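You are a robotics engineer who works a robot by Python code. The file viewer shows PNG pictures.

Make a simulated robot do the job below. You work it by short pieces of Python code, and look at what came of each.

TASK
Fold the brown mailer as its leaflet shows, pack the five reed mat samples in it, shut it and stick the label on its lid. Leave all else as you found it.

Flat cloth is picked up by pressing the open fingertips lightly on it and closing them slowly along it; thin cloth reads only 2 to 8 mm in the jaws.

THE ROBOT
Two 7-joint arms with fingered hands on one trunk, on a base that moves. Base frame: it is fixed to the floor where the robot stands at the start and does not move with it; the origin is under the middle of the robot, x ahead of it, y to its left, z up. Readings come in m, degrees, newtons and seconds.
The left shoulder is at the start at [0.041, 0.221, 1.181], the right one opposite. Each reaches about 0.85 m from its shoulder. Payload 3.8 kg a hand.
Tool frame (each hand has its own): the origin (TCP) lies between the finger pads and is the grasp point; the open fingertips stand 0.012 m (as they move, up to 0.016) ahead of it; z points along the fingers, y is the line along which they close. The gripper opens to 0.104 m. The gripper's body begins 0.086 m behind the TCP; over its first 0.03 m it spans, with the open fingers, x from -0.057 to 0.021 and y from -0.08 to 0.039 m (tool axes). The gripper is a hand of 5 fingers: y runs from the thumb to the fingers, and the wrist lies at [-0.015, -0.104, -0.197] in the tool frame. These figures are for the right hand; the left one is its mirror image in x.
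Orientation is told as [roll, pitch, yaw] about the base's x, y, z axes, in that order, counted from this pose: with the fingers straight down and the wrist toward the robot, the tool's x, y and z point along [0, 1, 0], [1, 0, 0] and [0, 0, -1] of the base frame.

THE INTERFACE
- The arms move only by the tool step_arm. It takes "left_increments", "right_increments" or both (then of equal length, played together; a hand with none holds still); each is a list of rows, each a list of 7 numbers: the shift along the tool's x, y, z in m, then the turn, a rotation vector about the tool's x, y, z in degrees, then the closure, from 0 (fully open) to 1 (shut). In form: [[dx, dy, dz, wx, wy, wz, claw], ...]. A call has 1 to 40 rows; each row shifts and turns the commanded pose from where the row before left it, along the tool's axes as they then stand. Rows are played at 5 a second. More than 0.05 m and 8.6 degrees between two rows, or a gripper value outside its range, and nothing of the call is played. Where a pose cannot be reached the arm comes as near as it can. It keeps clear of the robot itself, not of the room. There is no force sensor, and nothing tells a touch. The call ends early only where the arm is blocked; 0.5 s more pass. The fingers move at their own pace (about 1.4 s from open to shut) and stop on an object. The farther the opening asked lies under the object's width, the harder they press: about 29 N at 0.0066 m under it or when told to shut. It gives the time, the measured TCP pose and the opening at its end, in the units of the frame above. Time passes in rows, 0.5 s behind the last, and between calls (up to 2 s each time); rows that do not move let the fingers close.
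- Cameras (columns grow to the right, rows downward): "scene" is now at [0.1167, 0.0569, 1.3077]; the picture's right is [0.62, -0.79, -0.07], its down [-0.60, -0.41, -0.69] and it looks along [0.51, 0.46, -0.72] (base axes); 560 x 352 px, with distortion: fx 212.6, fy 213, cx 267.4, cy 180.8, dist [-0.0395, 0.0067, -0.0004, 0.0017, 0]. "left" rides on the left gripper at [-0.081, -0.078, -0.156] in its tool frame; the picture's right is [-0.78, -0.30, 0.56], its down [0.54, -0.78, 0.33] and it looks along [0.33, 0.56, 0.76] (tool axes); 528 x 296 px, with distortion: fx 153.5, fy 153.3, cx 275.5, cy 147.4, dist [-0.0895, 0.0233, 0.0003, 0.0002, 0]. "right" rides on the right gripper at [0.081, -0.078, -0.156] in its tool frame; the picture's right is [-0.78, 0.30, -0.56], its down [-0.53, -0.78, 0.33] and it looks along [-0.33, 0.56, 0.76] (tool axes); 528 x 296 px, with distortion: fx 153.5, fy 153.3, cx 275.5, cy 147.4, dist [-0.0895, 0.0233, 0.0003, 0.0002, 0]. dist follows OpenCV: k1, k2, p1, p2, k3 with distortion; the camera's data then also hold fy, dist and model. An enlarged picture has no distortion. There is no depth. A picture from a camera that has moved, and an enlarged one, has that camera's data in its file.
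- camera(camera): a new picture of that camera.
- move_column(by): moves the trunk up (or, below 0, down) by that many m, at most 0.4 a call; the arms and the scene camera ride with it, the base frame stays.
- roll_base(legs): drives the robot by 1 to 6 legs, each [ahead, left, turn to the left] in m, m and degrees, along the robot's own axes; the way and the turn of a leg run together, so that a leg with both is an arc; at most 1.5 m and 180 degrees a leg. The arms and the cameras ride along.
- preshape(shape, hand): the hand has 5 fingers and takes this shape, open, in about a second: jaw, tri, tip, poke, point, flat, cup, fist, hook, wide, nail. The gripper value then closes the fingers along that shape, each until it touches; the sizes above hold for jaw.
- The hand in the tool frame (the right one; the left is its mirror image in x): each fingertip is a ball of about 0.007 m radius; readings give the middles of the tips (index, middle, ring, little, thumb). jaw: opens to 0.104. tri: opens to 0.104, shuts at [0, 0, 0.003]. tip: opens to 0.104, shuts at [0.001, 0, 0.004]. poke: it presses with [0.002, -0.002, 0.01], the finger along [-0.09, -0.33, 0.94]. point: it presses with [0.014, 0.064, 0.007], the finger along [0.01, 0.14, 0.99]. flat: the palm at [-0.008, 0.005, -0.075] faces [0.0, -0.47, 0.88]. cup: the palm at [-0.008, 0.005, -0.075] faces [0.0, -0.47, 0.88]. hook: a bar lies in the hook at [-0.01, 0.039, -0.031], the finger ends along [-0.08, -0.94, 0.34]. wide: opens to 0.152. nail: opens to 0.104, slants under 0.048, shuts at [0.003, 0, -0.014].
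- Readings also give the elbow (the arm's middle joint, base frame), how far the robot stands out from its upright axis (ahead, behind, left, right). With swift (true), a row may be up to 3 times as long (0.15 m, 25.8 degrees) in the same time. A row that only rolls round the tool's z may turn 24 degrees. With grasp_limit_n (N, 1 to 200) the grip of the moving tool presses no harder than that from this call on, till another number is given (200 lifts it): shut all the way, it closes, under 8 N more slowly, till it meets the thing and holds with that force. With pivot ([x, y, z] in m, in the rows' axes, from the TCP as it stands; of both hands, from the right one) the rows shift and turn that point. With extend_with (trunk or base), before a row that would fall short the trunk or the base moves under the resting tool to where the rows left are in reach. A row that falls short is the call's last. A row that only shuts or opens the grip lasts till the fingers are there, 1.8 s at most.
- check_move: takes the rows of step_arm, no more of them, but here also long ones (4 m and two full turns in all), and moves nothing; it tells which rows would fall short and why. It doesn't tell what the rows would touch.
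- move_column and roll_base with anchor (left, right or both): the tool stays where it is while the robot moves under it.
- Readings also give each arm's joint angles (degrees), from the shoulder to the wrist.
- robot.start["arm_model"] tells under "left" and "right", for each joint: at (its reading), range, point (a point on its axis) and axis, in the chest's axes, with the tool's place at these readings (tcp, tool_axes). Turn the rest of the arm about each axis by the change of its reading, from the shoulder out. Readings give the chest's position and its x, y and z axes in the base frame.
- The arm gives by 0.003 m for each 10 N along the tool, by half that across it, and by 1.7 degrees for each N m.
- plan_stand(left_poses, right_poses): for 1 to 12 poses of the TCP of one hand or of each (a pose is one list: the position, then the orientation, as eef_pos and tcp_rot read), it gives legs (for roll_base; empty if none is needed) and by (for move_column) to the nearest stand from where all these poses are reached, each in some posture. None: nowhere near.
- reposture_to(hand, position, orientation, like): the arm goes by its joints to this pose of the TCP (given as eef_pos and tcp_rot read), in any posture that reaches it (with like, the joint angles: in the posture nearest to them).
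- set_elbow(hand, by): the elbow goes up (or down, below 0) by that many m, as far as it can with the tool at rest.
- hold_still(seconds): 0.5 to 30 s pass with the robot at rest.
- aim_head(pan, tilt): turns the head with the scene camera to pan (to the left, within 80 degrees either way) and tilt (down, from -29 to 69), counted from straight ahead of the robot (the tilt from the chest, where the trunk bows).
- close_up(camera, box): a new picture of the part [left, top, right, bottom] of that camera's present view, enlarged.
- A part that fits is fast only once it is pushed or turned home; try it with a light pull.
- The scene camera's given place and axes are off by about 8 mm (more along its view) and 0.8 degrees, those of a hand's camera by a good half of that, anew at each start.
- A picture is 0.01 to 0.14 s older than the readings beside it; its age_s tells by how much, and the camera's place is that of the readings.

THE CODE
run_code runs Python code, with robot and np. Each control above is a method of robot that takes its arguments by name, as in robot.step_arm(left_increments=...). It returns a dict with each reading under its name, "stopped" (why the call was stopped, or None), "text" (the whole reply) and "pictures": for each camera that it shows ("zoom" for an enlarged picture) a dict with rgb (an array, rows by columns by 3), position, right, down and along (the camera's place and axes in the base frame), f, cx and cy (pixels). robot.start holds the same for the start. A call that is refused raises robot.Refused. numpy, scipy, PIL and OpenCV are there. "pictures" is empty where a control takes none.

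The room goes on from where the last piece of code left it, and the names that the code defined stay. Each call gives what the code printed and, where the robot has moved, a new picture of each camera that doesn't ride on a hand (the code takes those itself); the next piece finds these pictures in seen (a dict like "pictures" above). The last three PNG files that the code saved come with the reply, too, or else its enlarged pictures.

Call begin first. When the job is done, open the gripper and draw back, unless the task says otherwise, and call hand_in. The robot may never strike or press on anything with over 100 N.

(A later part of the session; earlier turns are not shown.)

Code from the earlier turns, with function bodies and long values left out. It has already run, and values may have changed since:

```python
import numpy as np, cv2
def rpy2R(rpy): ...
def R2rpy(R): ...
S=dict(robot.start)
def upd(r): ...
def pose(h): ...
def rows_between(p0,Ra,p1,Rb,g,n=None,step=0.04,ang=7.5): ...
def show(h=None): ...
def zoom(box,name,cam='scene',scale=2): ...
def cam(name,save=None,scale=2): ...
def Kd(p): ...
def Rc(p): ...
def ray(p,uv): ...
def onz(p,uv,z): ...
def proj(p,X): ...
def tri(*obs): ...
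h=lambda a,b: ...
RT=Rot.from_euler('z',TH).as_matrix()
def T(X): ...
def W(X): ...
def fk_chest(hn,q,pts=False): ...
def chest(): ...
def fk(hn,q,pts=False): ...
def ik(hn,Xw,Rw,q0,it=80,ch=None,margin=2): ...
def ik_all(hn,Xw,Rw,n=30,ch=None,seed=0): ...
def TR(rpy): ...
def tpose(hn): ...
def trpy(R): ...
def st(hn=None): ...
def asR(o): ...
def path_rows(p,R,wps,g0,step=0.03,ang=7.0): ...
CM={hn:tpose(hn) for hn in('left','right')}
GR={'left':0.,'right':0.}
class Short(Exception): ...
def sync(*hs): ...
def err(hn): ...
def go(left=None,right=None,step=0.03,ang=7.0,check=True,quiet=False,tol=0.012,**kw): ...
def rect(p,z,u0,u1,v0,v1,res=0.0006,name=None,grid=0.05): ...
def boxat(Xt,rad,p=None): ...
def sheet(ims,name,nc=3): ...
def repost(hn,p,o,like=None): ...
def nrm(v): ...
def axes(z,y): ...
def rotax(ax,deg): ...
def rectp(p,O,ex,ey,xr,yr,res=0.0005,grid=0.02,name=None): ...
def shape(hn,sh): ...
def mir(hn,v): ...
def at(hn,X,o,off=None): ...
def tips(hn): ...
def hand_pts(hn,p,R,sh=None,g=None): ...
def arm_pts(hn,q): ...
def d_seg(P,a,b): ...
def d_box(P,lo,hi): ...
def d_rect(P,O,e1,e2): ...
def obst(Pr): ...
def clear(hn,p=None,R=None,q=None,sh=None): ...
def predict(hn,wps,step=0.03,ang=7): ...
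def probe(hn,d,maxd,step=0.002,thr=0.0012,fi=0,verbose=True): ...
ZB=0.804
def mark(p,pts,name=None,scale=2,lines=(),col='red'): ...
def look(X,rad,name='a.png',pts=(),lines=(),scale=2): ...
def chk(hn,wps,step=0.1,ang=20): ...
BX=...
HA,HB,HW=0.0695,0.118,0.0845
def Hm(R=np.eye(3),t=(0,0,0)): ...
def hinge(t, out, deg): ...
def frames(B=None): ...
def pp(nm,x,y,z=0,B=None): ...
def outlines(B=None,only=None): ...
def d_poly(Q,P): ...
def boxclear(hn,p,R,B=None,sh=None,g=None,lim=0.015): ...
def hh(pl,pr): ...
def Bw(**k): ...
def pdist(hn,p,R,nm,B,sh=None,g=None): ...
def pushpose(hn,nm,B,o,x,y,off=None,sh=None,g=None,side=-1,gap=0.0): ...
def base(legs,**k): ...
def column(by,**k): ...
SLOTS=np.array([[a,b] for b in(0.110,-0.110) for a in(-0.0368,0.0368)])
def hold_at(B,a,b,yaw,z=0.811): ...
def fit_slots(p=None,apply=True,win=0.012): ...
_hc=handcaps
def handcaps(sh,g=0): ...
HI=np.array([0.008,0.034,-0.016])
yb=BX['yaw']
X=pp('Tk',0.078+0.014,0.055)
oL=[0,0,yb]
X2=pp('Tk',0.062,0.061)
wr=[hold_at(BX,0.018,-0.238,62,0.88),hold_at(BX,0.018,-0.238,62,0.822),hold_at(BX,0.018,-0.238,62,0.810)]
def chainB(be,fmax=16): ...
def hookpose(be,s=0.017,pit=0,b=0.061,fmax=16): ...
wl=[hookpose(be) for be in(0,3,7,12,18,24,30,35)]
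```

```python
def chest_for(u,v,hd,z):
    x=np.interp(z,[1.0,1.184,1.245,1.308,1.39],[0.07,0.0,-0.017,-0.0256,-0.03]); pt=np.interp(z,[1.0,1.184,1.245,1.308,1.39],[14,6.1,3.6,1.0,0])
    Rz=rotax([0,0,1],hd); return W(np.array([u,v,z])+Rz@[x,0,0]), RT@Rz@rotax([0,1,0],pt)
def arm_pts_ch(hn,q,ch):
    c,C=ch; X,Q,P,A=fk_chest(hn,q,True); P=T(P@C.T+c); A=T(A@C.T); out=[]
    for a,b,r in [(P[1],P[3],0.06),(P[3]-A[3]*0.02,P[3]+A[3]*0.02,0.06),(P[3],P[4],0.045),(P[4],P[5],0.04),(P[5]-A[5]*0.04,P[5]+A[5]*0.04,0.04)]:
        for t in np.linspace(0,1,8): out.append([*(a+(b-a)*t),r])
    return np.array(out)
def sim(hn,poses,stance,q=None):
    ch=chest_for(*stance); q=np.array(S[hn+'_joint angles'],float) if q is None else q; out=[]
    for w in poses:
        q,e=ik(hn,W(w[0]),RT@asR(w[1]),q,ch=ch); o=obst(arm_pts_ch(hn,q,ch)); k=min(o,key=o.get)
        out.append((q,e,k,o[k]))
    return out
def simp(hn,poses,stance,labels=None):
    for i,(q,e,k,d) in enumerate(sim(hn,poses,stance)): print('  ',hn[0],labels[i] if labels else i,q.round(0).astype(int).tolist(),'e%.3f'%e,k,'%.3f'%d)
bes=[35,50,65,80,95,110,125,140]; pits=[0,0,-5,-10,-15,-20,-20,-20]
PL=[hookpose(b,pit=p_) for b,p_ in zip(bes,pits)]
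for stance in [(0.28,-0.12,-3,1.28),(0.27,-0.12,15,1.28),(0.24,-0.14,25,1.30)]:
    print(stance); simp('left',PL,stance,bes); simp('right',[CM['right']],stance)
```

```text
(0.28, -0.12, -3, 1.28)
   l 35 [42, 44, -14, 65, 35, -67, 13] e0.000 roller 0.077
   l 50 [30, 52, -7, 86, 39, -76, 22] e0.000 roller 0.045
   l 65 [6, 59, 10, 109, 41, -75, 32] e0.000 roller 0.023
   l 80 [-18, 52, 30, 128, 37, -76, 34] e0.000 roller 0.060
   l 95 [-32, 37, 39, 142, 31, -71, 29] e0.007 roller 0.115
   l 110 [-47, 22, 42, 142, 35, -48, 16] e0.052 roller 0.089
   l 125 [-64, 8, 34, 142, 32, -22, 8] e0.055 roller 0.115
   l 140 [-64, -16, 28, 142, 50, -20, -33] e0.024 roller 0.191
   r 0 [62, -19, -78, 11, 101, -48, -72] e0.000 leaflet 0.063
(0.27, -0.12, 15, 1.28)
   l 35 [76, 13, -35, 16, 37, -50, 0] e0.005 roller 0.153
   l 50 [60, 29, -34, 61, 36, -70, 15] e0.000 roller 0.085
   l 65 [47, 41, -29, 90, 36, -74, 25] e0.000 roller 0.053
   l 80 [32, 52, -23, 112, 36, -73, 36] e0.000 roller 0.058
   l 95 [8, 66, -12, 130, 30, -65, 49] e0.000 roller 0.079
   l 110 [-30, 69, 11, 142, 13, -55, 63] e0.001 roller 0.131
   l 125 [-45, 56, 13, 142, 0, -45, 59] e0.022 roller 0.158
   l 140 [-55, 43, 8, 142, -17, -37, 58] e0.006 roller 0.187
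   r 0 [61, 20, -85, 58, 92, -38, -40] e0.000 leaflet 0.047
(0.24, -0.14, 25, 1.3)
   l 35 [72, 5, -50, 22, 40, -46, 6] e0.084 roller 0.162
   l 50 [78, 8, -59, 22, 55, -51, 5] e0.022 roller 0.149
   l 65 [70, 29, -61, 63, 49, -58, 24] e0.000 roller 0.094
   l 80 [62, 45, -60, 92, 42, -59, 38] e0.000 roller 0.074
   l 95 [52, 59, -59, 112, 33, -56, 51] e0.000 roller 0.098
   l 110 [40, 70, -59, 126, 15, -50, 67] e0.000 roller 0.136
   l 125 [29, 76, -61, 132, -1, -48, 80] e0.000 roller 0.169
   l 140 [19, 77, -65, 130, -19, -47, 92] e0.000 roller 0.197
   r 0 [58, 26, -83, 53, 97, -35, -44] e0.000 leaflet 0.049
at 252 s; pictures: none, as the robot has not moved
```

```python
def stance(): 
    x,y,hd=S['robot x, y, heading']; P=T([x,y,0]); return P[0],P[1],hd-24,S['chest position'][2]
def goto_stance(u,v,hd,z=None,anchor='both',order='cb'):
    k=dict(anchor=anchor) if anchor else {}
    for c in order:
        if c=='c' and z is not None and abs(z-stance()[3])>0.008:
            r=column(float(z-stance()[3]),**k)
            if r['stopped']: raise Short(r['stopped'])
        if c=='b':
            u0,v0,h0,_=stance(); d=rotax([0,0,1],-h0)@[u-u0,v-v0,0]; legs=[]
            if np.linalg.norm(d)>0.005: legs.append([float(d[0]),float(d[1]),0])
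            if abs(hd-h0)>1: legs.append([0,0,float(hd-h0)])
            if legs:
                r=base(legs,**k)
                if r['stopped']: raise Short(r['stopped'])
    for hn in('left','right'):
        e,a=err(hn); print(hn,'err',(e*1000).round(1),a.round(1),{k:float(v) for k,v in clear(hn)[2].items() if v<0.08})
    st()
print(stance())
goto_stance(0.30,-0.115,5,None)
goto_stance(0.29,-0.115,7,1.26)
```

```text
(np.float64(0.3098306700550036), np.float64(-0.08102441541453763), -18.2, 1.1853)
base None [ 0.303 -0.114  0.   ] 5.3
left err [-1.5  2.2  2.9] [-0.1 -0.   0.1] {'roller': 0.059, 'post': 0.064}
right err [1.  2.7 4.9] [ 0.3 -0.2  0.1] {'leaflet': 0.043, 'table': 0.002}
left T [0.9042 0.3613 0.9898] [-0.1  0.  18.2] w 0.0402 q [57, 39, -17, 73, 34, -81, 14] el [0.5  0.31 1.06] t 256.9
right T [0.7991 0.0036 0.8149] [-0.2 -0.3 80.2] w 0.0627 q [73, 20, -87, 78, 84, -45, -23] el [ 0.63 -0.38  1.08] t 256.9
col None [ 0.282 -0.116  1.261] [-0.332, 0.124]
base None [ 0.291 -0.115  0.   ] 6.7
left err [-1.   2.3  2.1] [-0.3  0.2  0. ] {}
right err [1.2 3.4 5.4] [ 0.6 -0.2  0.3] {'leaflet': 0.046, 'table': 0.003}
left T [0.9047 0.3613 0.989 ] [-0.2  0.3 18.1] w 0.0402 q [56, 32, -22, 56, 31, -68, 10] el [0.48 0.28 1.13] t 260.6
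right T [0.7993 0.0042 0.8154] [-0.1 -0.6 80.4] w 0.066 q [63, 14, -85, 59, 90, -41, -40] el [ 0.6  -0.34  1.12] t 260.6
at 261 s; pictures: scene
```

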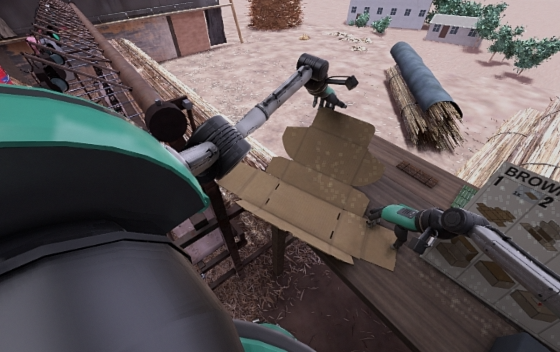

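```python
def cl(hn): return {k:float(v) for k,v in clear(hn)[2].items() if v<0.08}
upd(robot.aim_head(pan=25,tilt=42))
for seq in ([42,50],[57,65]):
    wl=[hookpose(b,s=0.018,pit=-5*(b-35)/30) for b in seq]; predict('left',wl)
    go(left=wl,step=0.012); print(cl('left'))
look([0.78,0.22,0.92],0.2,'a.png',pts=tips('left'),lines=outlines(chainB(65)))
cam('right','b.png')
```

```text
left q [ 43.  40. -17.  83.  33. -77.  19.] emax 0.0000 elbow [0.43 0.31 1.1 ] {'roller': 0.057, 'post': 0.063, 'frame': 0.286, 'leaflet': 0.339, 'disp': 0.565, 'table': 0.198}
left T [0.8502 0.3427 1.0303] [-0.1 -1.9 18.2] w 0.0402 q [44, 40, -16, 82, 33, -78, 18] el [0.43 0.31 1.11] t 263.7
   err mm [-0.6  1.6  1.9] deg [-0.3  0.5  0.1]
{'roller': 0.058, 'post': 0.065}
left q [ 30.  48.  -9. 104.  36. -82.  26.] emax 0.0000 elbow [0.38 0.33 1.09] {'roller': 0.036, 'post': 0.048, 'frame': 0.322, 'leaflet': 0.354, 'disp': 0.57, 'table': 0.238}
left T [0.7874 0.3225 1.0571] [ 0.1 -4.6 18.3] w 0.0402 q [30, 47, -8, 104, 36, -83, 25] el [0.38 0.33 1.09] t 266.1
   err mm [-0.1  2.1  2.7] deg [-0.   0.4  0.2]
{'roller': 0.036, 'post': 0.048}
at 266 s; pictures: scene, a.png, b.png
```

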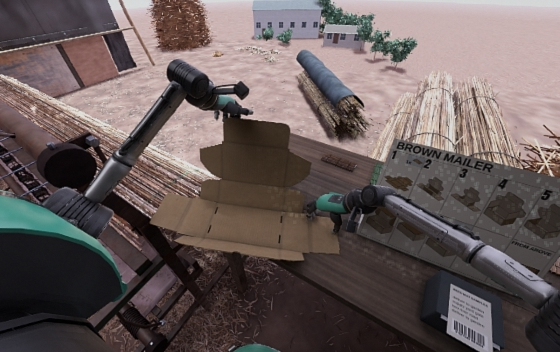

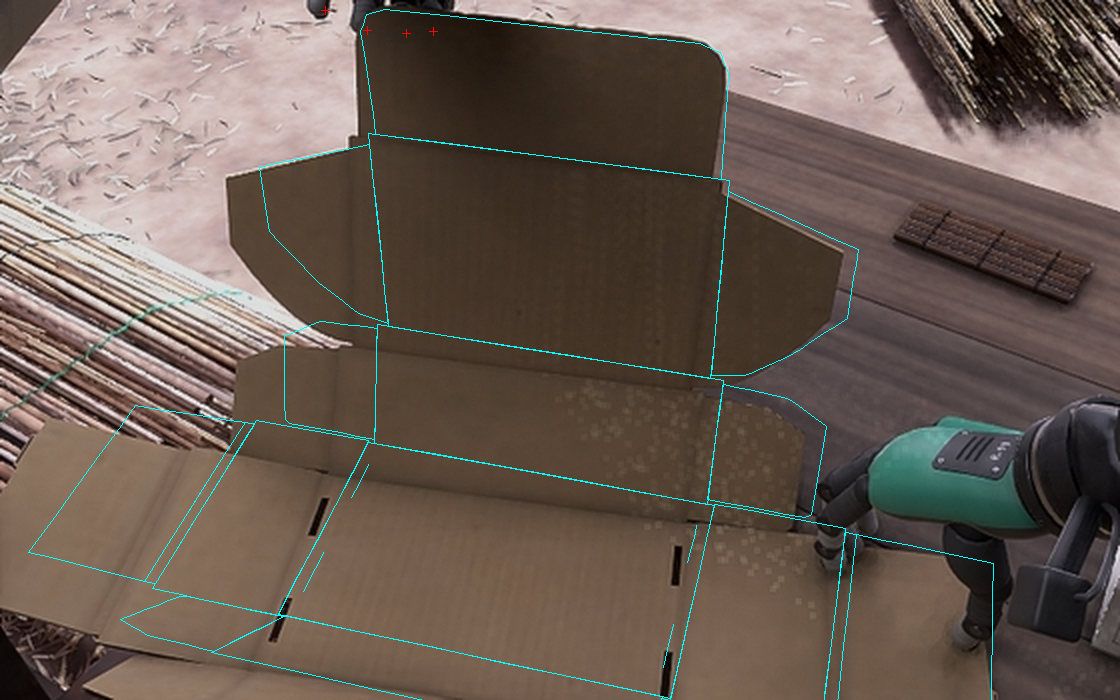

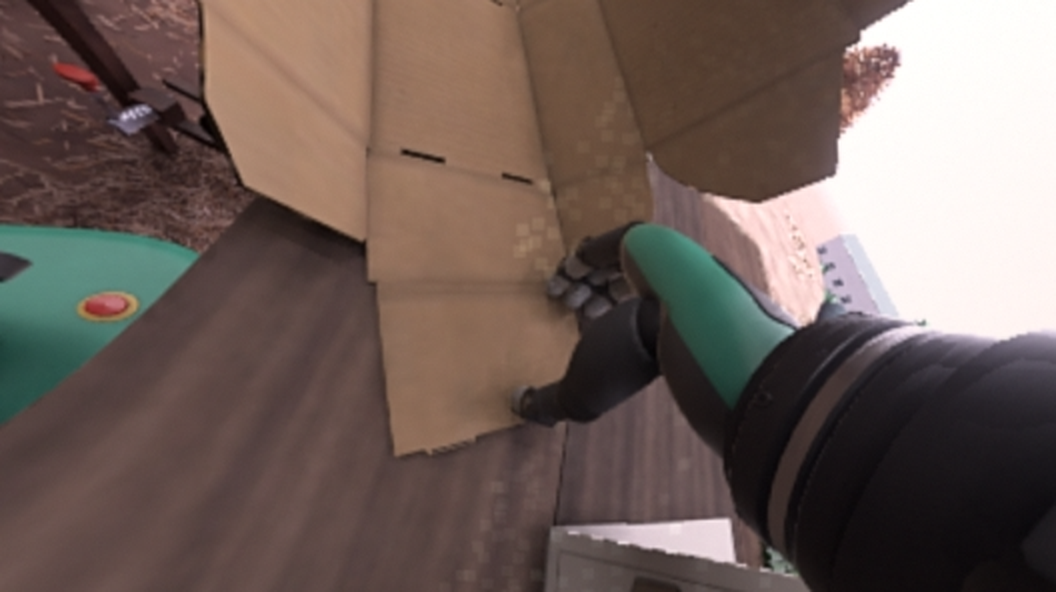

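```python
PIC={}
def look(X,rad,name='a.png',pts=(),lines=(),scale=2):
    p=zoom(boxat(X,rad),None); mark(p,pts,name,scale,lines); PIC[name]=p; return p
from scipy.optimize import least_squares
def fit(obs,keys,B=None,apply=True,scale=2):
    """obs: (pic,panel,x,y,px,py) px at scale"""
    B=dict(B or BX); x0=np.array([B.get(k,0) for k in keys],float); sc=np.array([0.001 if k in('u','v','z') else 1 for k in keys])
    def res(x):
        C=dict(B);C.update(zip(keys,x)); F=frames(C); r=[]
        for pic,nm,a,b,px,py in obs:
            uv=proj(pic,W((F[nm]@[a,b,0,1])[:3]))[0]; r+=list((uv+0.5)*scale-0.5-[px,py])
        return np.array(r)
    o=least_squares(res,x0,x_scale=sc); B.update(zip(keys,map(float,o.x)))
    print({k:round(B[k],4) for k in keys},'rms px %.1f'%np.sqrt(np.mean(o.fun**2)))
    if apply: BX.update(B)
    return B
wl=[hookpose(b,s=0.020,pit=-5*max(b-35,0)/30) for b in(57,50,42,35)]
go(left=wl,step=0.012); print(cl('left'))
look([0.80,0.22,0.88],0.22,'a.png',pts=tips('left'),lines=outlines(chainB(35)))
cam('left','b.png')
```

```text
left T [0.9033 0.3602 0.9865] [-0.4  0.1 18.1] w 0.0402 q [55, 32, -21, 57, 31, -68, 10] el [0.48 0.28 1.13] t 269.5
   err mm [-0.8  1.7  2.1] deg [-0.4 -0.   0. ]
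{}
at 269 s; pictures: scene, a.png, b.png
```

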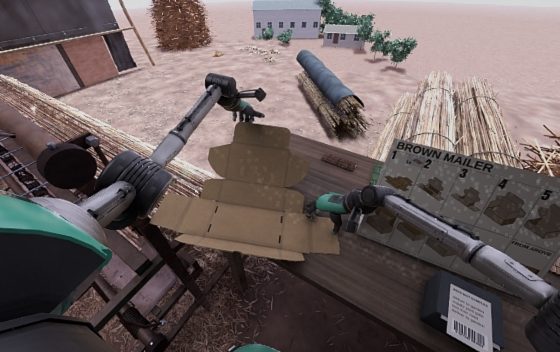

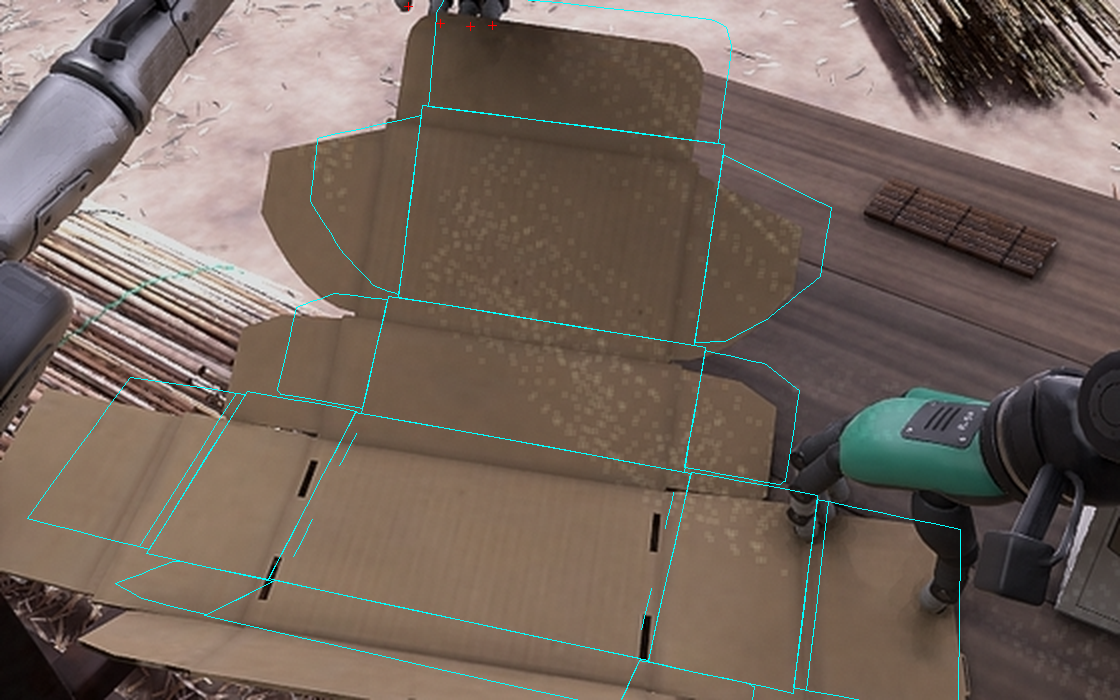

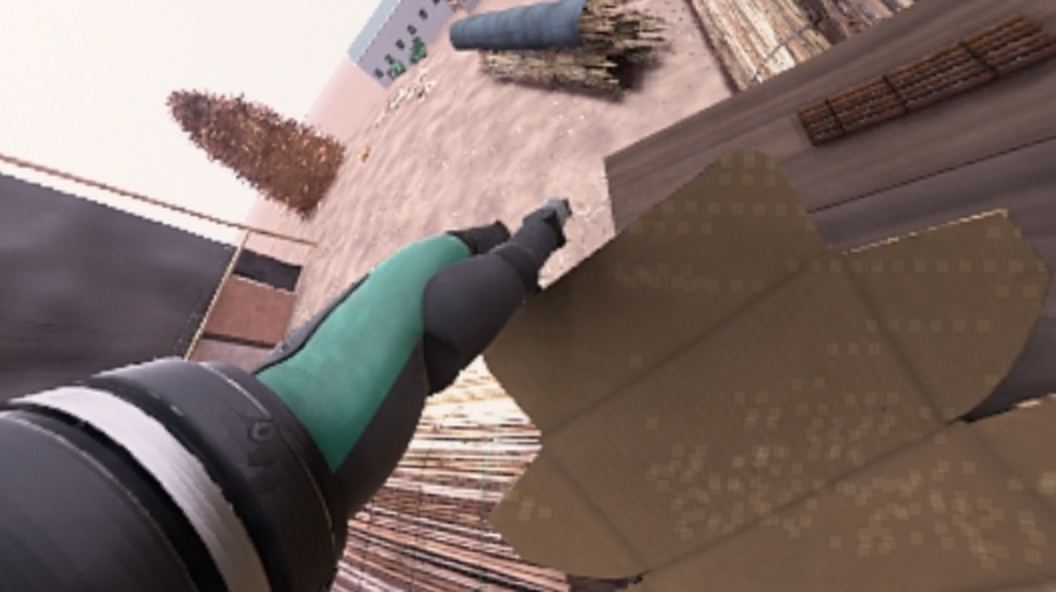

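```python
p=PIC['a.png']
obs=[(p,'base',0.0368,0.11,308,479),(p,'base',-0.0368,0.11,271,578),(p,'base',0.0368,-0.11,656,532),(p,'base',-0.0368,-0.11,645,637),
 (p,'L',0.135,0.1056,387,121),(p,'DL',0.0745,-0.103,272,152),(p,'DR',0.0745,0.103,801,226),(p,'B',HW,0.1134,341,315),(p,'L',0,-0.1056,669,361),(p,'Tk',0.078,0.078,440,14),(p,'Tk',0.078,-0.078,672,44)]
B=fit(obs,['u','v','yaw','B','L','Tk','roll'],chainB(35),apply=False)
mark(p,[],'a.png',2,outlines(B))
F=frames(B)['Tk']; print((tips('left')-F[:3,3])@F[:3,:3])
```

```text
{'u': 0.6828, 'v': 0.2175, 'yaw': 24.8041, 'B': 45.2678, 'L': -5.7268, 'Tk': 7.6762, 'roll': 5.4922} rms px 2.6
[[ 0.0758  0.0445 -0.0095]
 [ 0.0752  0.0606 -0.0187]
 [ 0.0739  0.0812 -0.0152]
 [ 0.0792  0.1015 -0.0003]
 [ 0.1057  0.0038  0.0038]]
at 269 s; pictures: a.png
```

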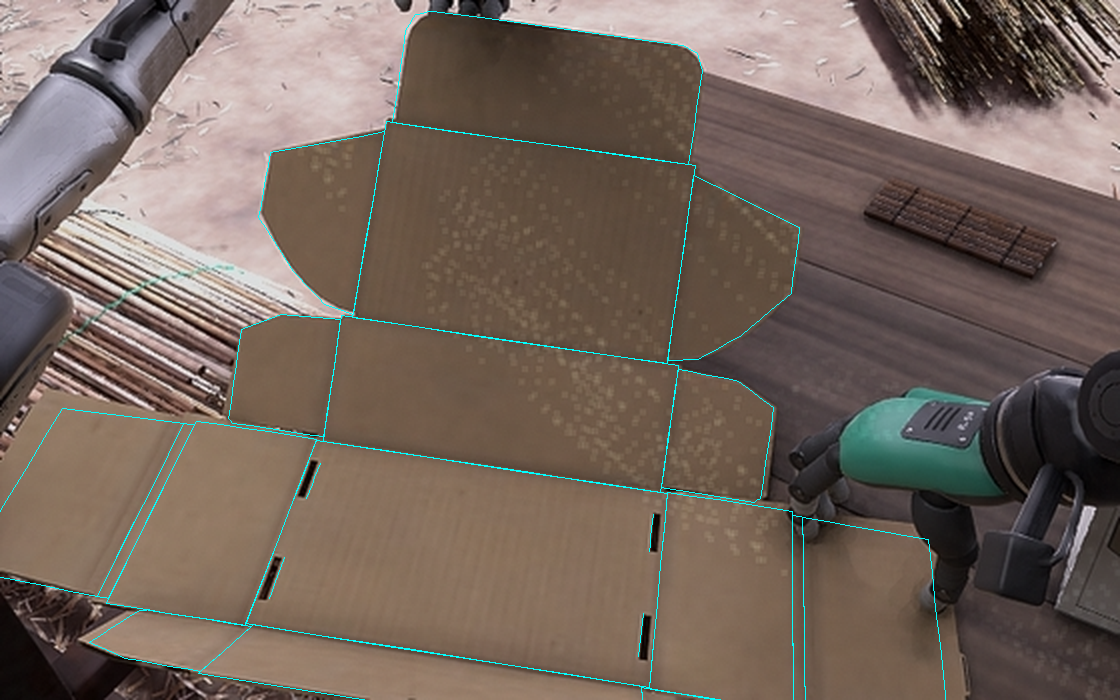

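```python
B=fit(obs,['u','v','z','yaw','B','L','Tk','roll'],chainB(35),apply=False)
F=frames(B)['Tk']; print((tips('left')-F[:3,3])@F[:3,:3])
print(pp('SL3',0.085,0.064,0,B))
look([0.56,0.42,0.82],0.12,'a.png',lines=outlines(B))
mark(p,[],'b.png',2,outlines(B))
```

```text
{'u': 0.6741, 'v': 0.2103, 'z': 0.8197, 'yaw': 25.1318, 'B': 32.597, 'L': 5.2239, 'Tk': 9.6793, 'roll': 5.5326} rms px 1.0
[[ 0.0749  0.0443 -0.0062]
 [ 0.0744  0.0603 -0.0155]
 [ 0.0731  0.0809 -0.0121]
 [ 0.0786  0.1013  0.0026]
 [ 0.1048  0.0036  0.0071]]
[0.4925 0.4467 0.8479]
at 269 s; pictures: a.png, b.png
```

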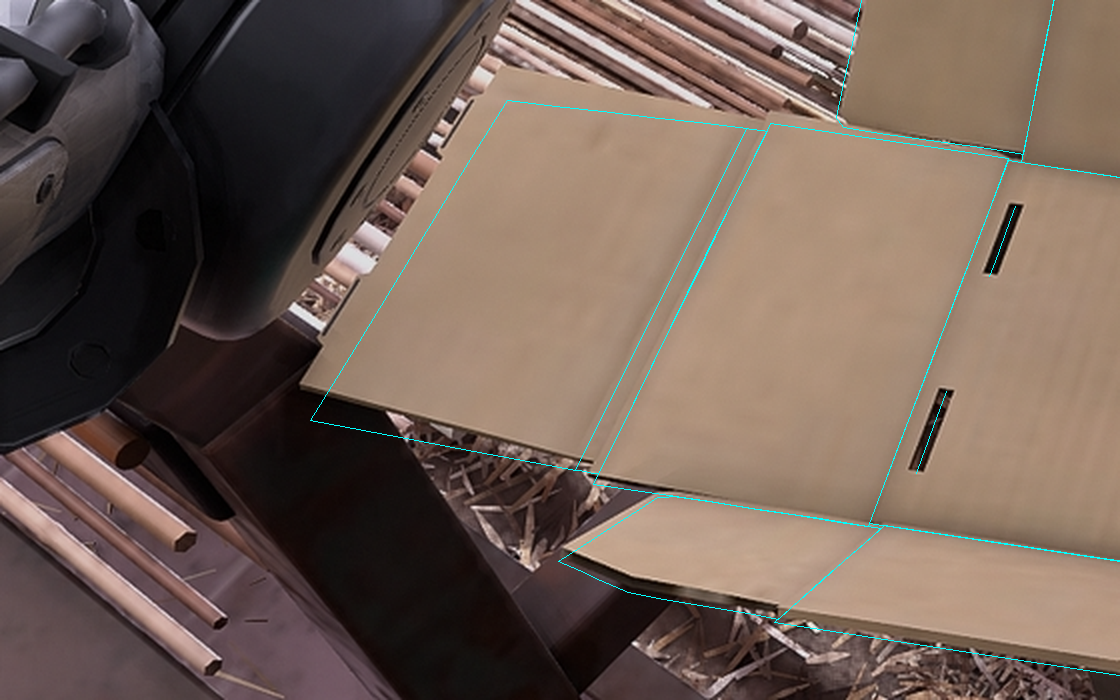

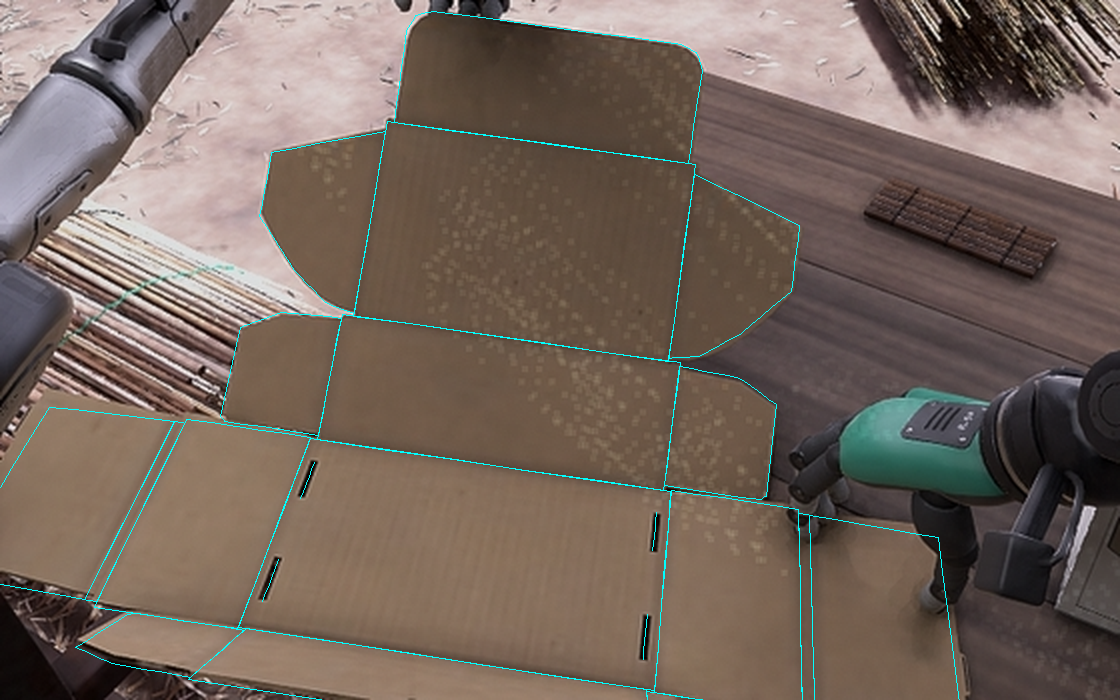

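```python
BX.update(B)
p0,R0_=CM['left']; F=frames(B)['Tk']
go(left=[(p0-F[:3,0]*0.012-F[:3,2]*0.004,R0_)],step=0.006)
def hookB(B,s=0.016,b=0.045,pit=0,yaw=None,zz=-0.010): return at('left',pp('Tk',0.078-s,b,zz,B),[0,pit,B['yaw'] if yaw is None else yaw],HI)
wl=[hookB(Bw(B=be,L=l,Tk=t),yaw=20) for be,l,t in[(28,3,7),(22,0,4),(16,-3,2)]]
print(chk('left',wl));predict('left',wl)
go(left=wl,step=0.012)
look([0.80,0.22,0.86],0.22,'a.png',pts=tips('left'),lines=outlines(Bw(B=16,L=-3,Tk=2)))
cam('left','b.png')
```

```text
left T [0.8969 0.3583 0.9754] [-0.4  0.1 18.1] w 0.0402 q [52, 32, -20, 59, 31, -67, 11] el [0.47 0.28 1.12] t 270.5
   err mm [-2.1  1.   2.5] deg [-0.4 -0.   0. ]
left hand would fall short: row 3 (row 3: the arm is stretched; short by 0.022 m and 0.0 degrees; the last pose is in reach with the trunk moved by -0.15 m; with extend_with the robot looks for a place from which the rows are in reach)
left q [ 71.  19. -40.   5.  48. -36.  -5.] emax 0.0168 elbow [0.54 0.21 1.18] {'roller': 0.092, 'post': 0.1, 'frame': 0.152, 'leaflet': 0.337, 'disp': 0.512, 'table': 0.078}
Traceback (most recent call last):
  File "code59", line 8, in <module>
    go(left=wl,step=0.012)
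    ~~^^^^^^^^^^^^^^^^^^^^
  File "code12", line 24, in go
    raise Short('CHECK (chunk %d): '%i+t)
Short: CHECK (chunk 0): left hand would fall short: row 10, 11 (row 10: the arm is stretched; short by 0.012 m and 0.0 degrees; the last pose is in reach with the trunk moved by -0.15 m; with extend_with the robot looks for a place from which the rows are in reach)
left fingertips at the last pose, as now bent (base frame): [[0.723, 0.752, 0.885], [0.713, 0.768, 0.88], [0.696, 0.777, 0.884], [0.677, 0.784, 0.899], [0.763, 0.733, 0.911]]
at 271 s; pictures: scene
```

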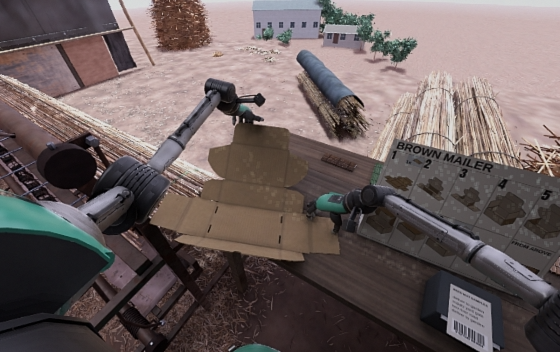

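```python
simp('left',[CM['left']]+wl,(0.31,-0.115,0,1.2)); simp('right',[CM['right']],(0.31,-0.115,0,1.2))
goto_stance(0.31,-0.115,0,1.20,order='bc')
go(left=wl,step=0.012)
look([0.80,0.22,0.86],0.22,'a.png',pts=tips('left'),lines=outlines(Bw(B=16,L=-3,Tk=2)))
cam('left','b.png')
```

```text
l 0 [42, 48, -9, 82, 37, -79, 17] e0.000 roller 0.048
   l 1 [43, 46, -11, 76, 35, -75, 17] e0.000 roller 0.055
   l 2 [44, 43, -12, 68, 34, -68, 14] e0.000 roller 0.066
   l 3 [45, 41, -14, 60, 33, -62, 11] e0.000 roller 0.077
   r 0 [71, 12, -88, 71, 85, -45, -28] e0.000 leaflet 0.044
base None [ 0.307 -0.114  0.   ] 0.7
col None [ 0.305 -0.115  1.197] [-0.27, 0.187]
left err [-2.1  2.2  2.7] [-0.4 -0.   0. ] {'roller': 0.046, 'post': 0.05}
right err [2.8 3.1 5.9] [ 0.5 -0.2  0.2] {'leaflet': 0.043, 'table': 0.003}
left T [0.8969 0.3595 0.9756] [-0.4  0.1 18.1] w 0.0402 q [43, 48, -10, 82, 38, -79, 17] el [0.49 0.32 1.06] t 274.5
right T [0.8009 0.004  0.8159] [-0.1 -0.5 80.3] w 0.0669 q [70, 12, -85, 71, 84, -47, -29] el [ 0.61 -0.37  1.08] t 274.5
left T [0.9329 0.3904 0.8691] [-0.5  0.3 20.2] w 0.0402 q [46, 41, -14, 60, 34, -62, 11] el [0.51 0.29 1.04] t 277.2
   err mm [-2.   2.5  1.3] deg [-0.6  0.1  0.2]
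at 277 s; pictures: scene, a.png, b.png
```

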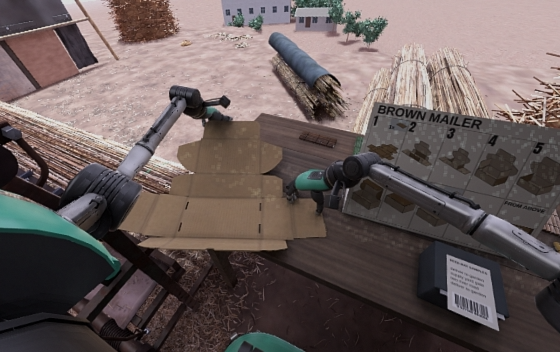

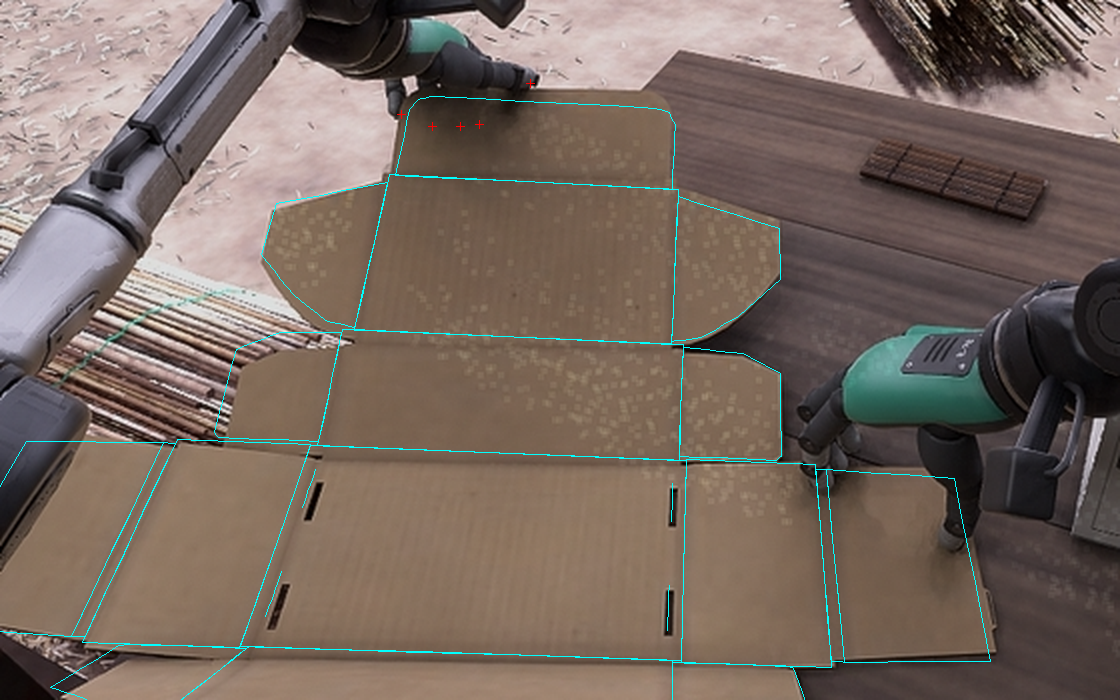

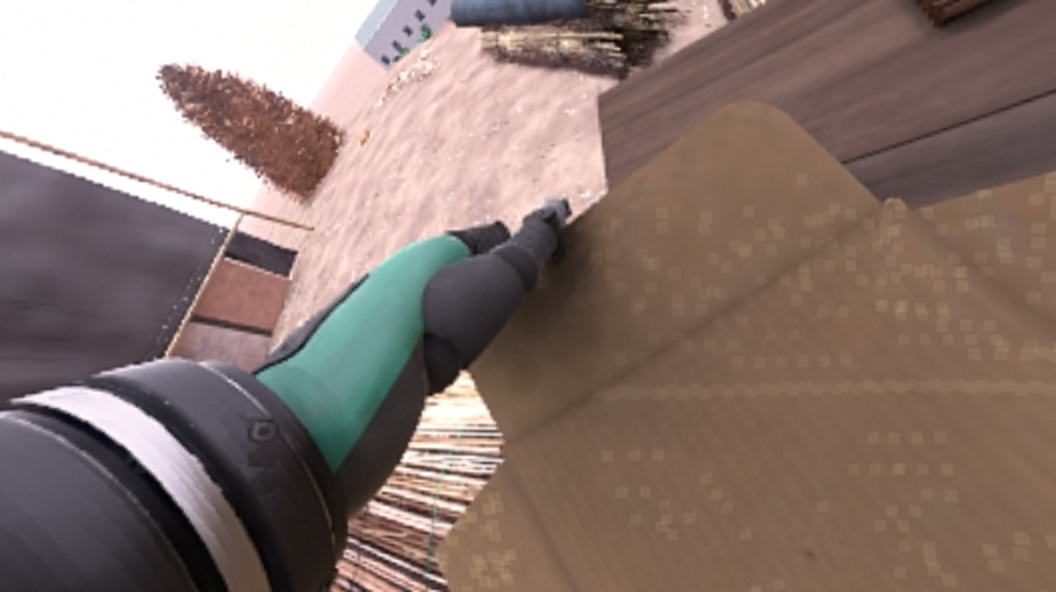

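```python
BX.update(z=ZB,roll=0,u=0.683,v=0.217,B=16,L=0,Tk=5); fit_slots()
p,R=CM['right']; go(right=[(p+[0,0,0.03],R),(p+[-0.06,-0.06,0.12],R)],step=0.02)
def orbit(w,C,deg,dz=0):
    Q=rotax([0,0,1],deg); C=np.array([C[0],C[1],0]); return (C+Q@(np.array(w[0])-C)+[0,0,dz],Q@asR(w[1]))
C=(0.66,0.2); w=CM['left']
wl=[orbit(w,C,-d) for d in(3,6,9)]
go(left=wl,step=0.008)
BX['yaw']-=7; fit_slots(win=0.025)
look([0.80,0.22,0.86],0.22,'a.png',pts=tips('left'),lines=outlines())
```

```text
slots 4 u,v,yaw [0.6763 0.2161] 23.08 res mm 5.3
right T [ 0.7407 -0.0569  0.9339] [-0.1 -0.6 80.4] w 0.0661 q [78, 32, -81, 103, 83, -56, -12] el [ 0.6  -0.46  1.12] t 279.5
   err mm [2.6 2.2 3.9] deg [ 0.6 -0.2  0.3]
left T [0.9585 0.3445 0.8695] [-0.2  0.2 11.2] w 0.0402 q [51, 36, -17, 56, 36, -61, 3] el [0.54 0.27 1.04] t 281.8
   err mm [-2.5  2.   1.7] deg [-0.2  0.2  0.2]
slots 4 u,v,yaw [0.6777 0.2048] 17.47 res mm 4.5
at 282 s; pictures: scene, a.png
```

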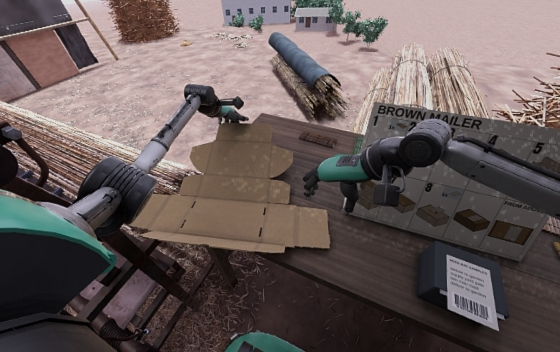

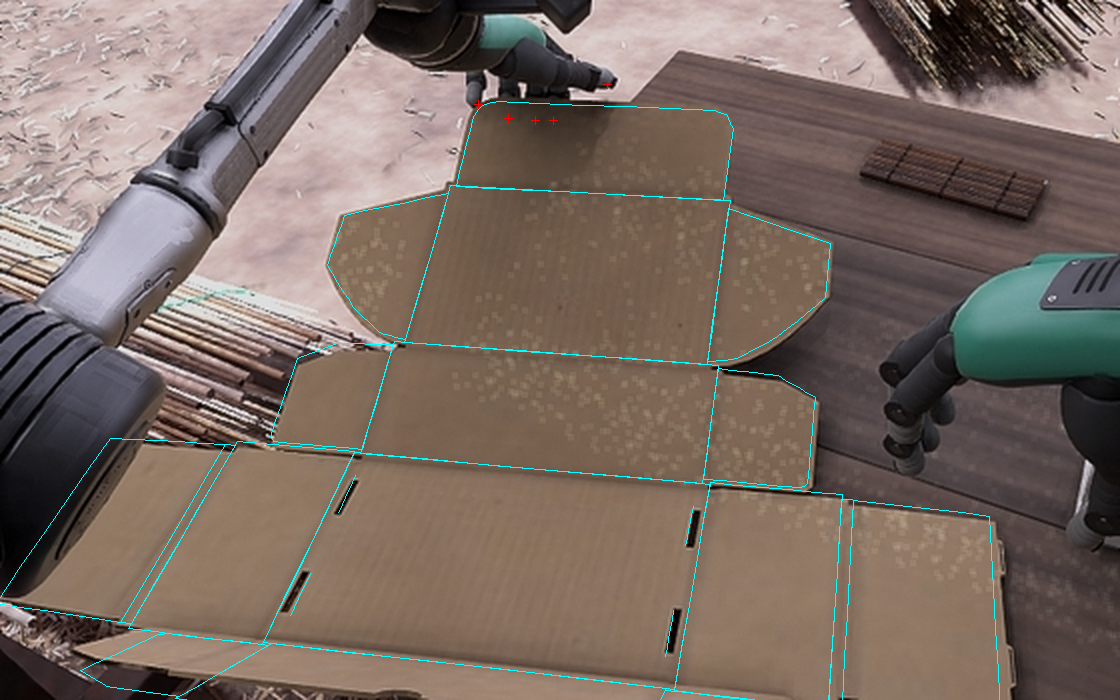

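```python
p,R=CM['left']; w=(p-R[:,1]*0.005+[0,0,-0.008],R)
go(left=[w],step=0.005)
C=(0.66,0.2)
wl=[orbit(w,C,-d) for d in(3,6,9)]
wl=[(a,asR([0,0,11-i*1.5])) for i,(a,b) in enumerate(wl)]
go(left=wl,step=0.008)
BX['yaw']-=7; BX['v']-=0.01; fit_slots(win=0.025)
look([0.80,0.18,0.86],0.22,'a.png',pts=tips('left'),lines=outlines())
cam('left','b.png')
```

```text
left T [0.9542 0.3434 0.8611] [-0.3  0.2 11.2] w 0.0402 q [49, 37, -17, 57, 36, -61, 4] el [0.53 0.27 1.04] t 282.5
   err mm [-1.9  1.8  1.3] deg [-0.3  0.1  0.2]
left T [0.9735 0.2959 0.8617] [-0.1  0.2  8.1] w 0.0402 q [51, 32, -19, 57, 34, -61, 5] el [0.54 0.26 1.04] t 284.7
   err mm [-1.   2.4  1.9] deg [-0.1  0.2  0.1]
slots 4 u,v,yaw [0.677  0.2076] 10.27 res mm 6.1
at 285 s; pictures: scene, a.png, b.png
```

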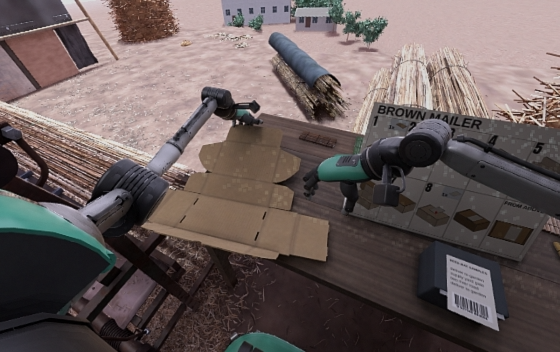

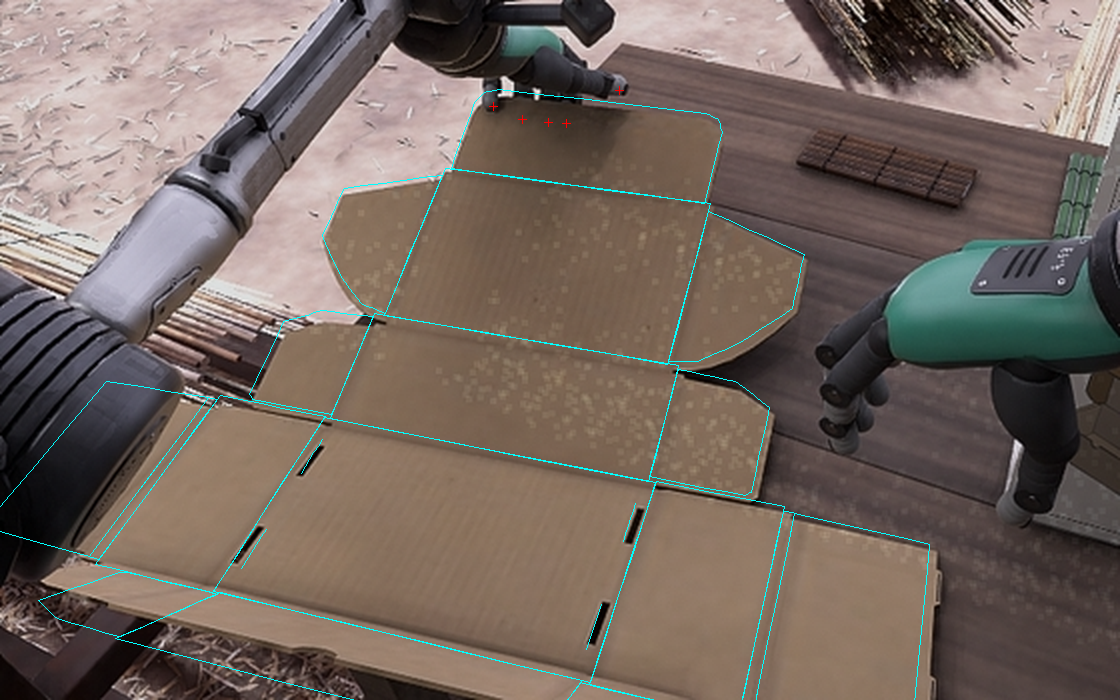

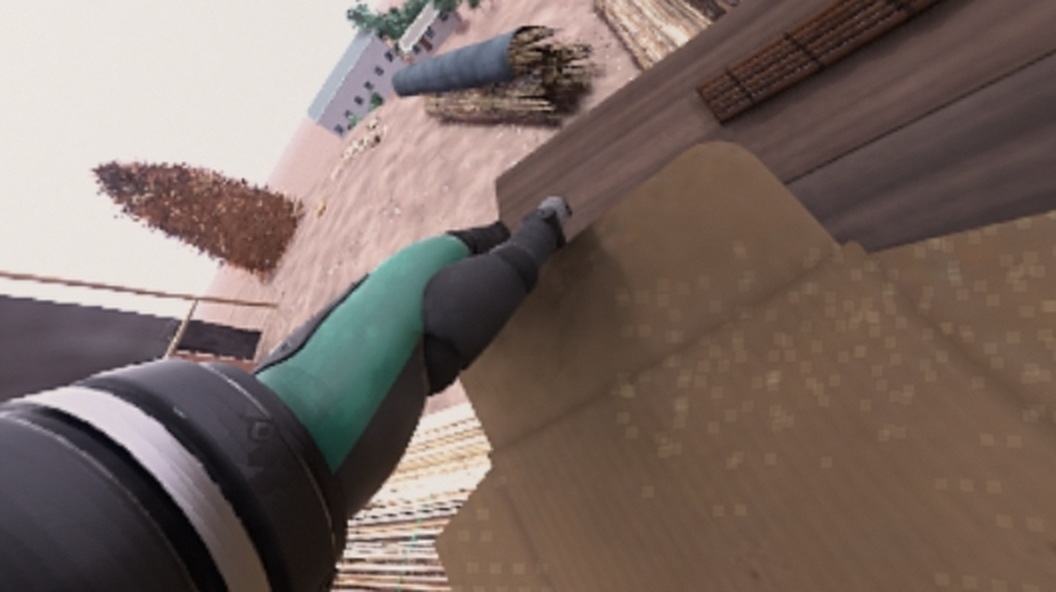

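```python
p=PIC['a.png']
obs=[(p,'base',0.0368,0.11,311,460),(p,'base',-0.0368,0.11,248,544),(p,'base',0.0368,-0.11,634,526),(p,'base',-0.0368,-0.11,598,623),
 (p,'L',0.135,0.1056,442,175),(p,'L',0.135,-0.1056,711,206),(p,'DL',0.0745,-0.103,342,194),(p,'DR',0.0745,0.103,806,258),(p,'B',HW,0.1134,361,326),(p,'L',0,-0.1056,668,369),(p,'Tk',0.078,-0.078,700,113)]
B=fit(obs,['u','v','z','yaw','B','L','Tk','roll','pitch'],apply=False)
mark(p,[],'a.png',2,outlines(B))
F=frames(B)['Tk']; print((tips('left')-F[:3,3])@F[:3,:3])
```

```text
{'u': 0.6709, 'v': 0.2015, 'z': 0.8149, 'yaw': 10.5372, 'B': 34.3669, 'L': -9.2308, 'Tk': 8.2295, 'roll': -0.4182, 'pitch': 10.9367} rms px 2.8
[[ 0.0686  0.0274 -0.0182]
 [ 0.0715  0.0445 -0.0247]
 [ 0.0683  0.0645 -0.0195]
 [ 0.0657  0.0827 -0.0013]
 [ 0.091  -0.0147  0.0005]]
at 285 s; pictures: a.png
```

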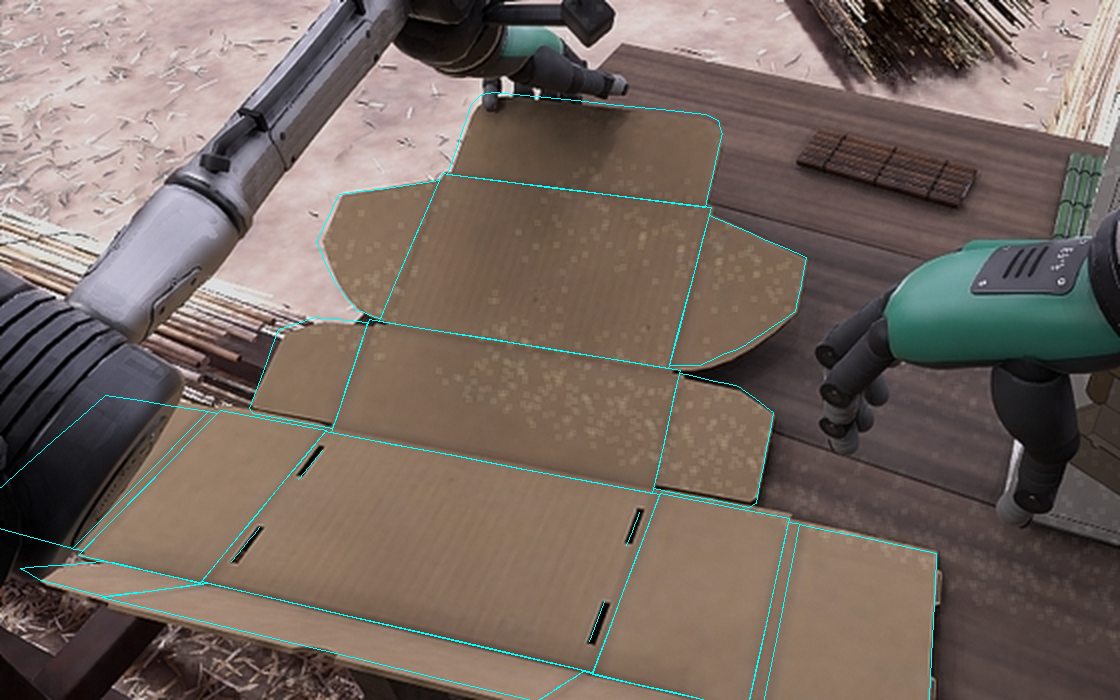

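```python
BX.update(B)
p,R=CM['left']
go(left=[(p+R[:,1]*0.03+[0,0,0.004],R),(p+R[:,1]*0.045+[0,0,0.03],R),(p+R[:,1]*0.02+[0,0,0.14],R)],step=0.01)
look([0.78,0.18,0.86],0.22,'a.png',lines=outlines())
cam('right','b.png')
```

```text
left T [0.9914 0.3004 1.0035] [-0.1  0.1  8.1] w 0.0402 q [67, 32, -19, 55, 33, -75, 3] el [0.57 0.26 1.1 ] t 289.2
   err mm [-3.   4.1  3.7] deg [-0.1  0.1  0.1]
at 289 s; pictures: scene, a.png, b.png
```

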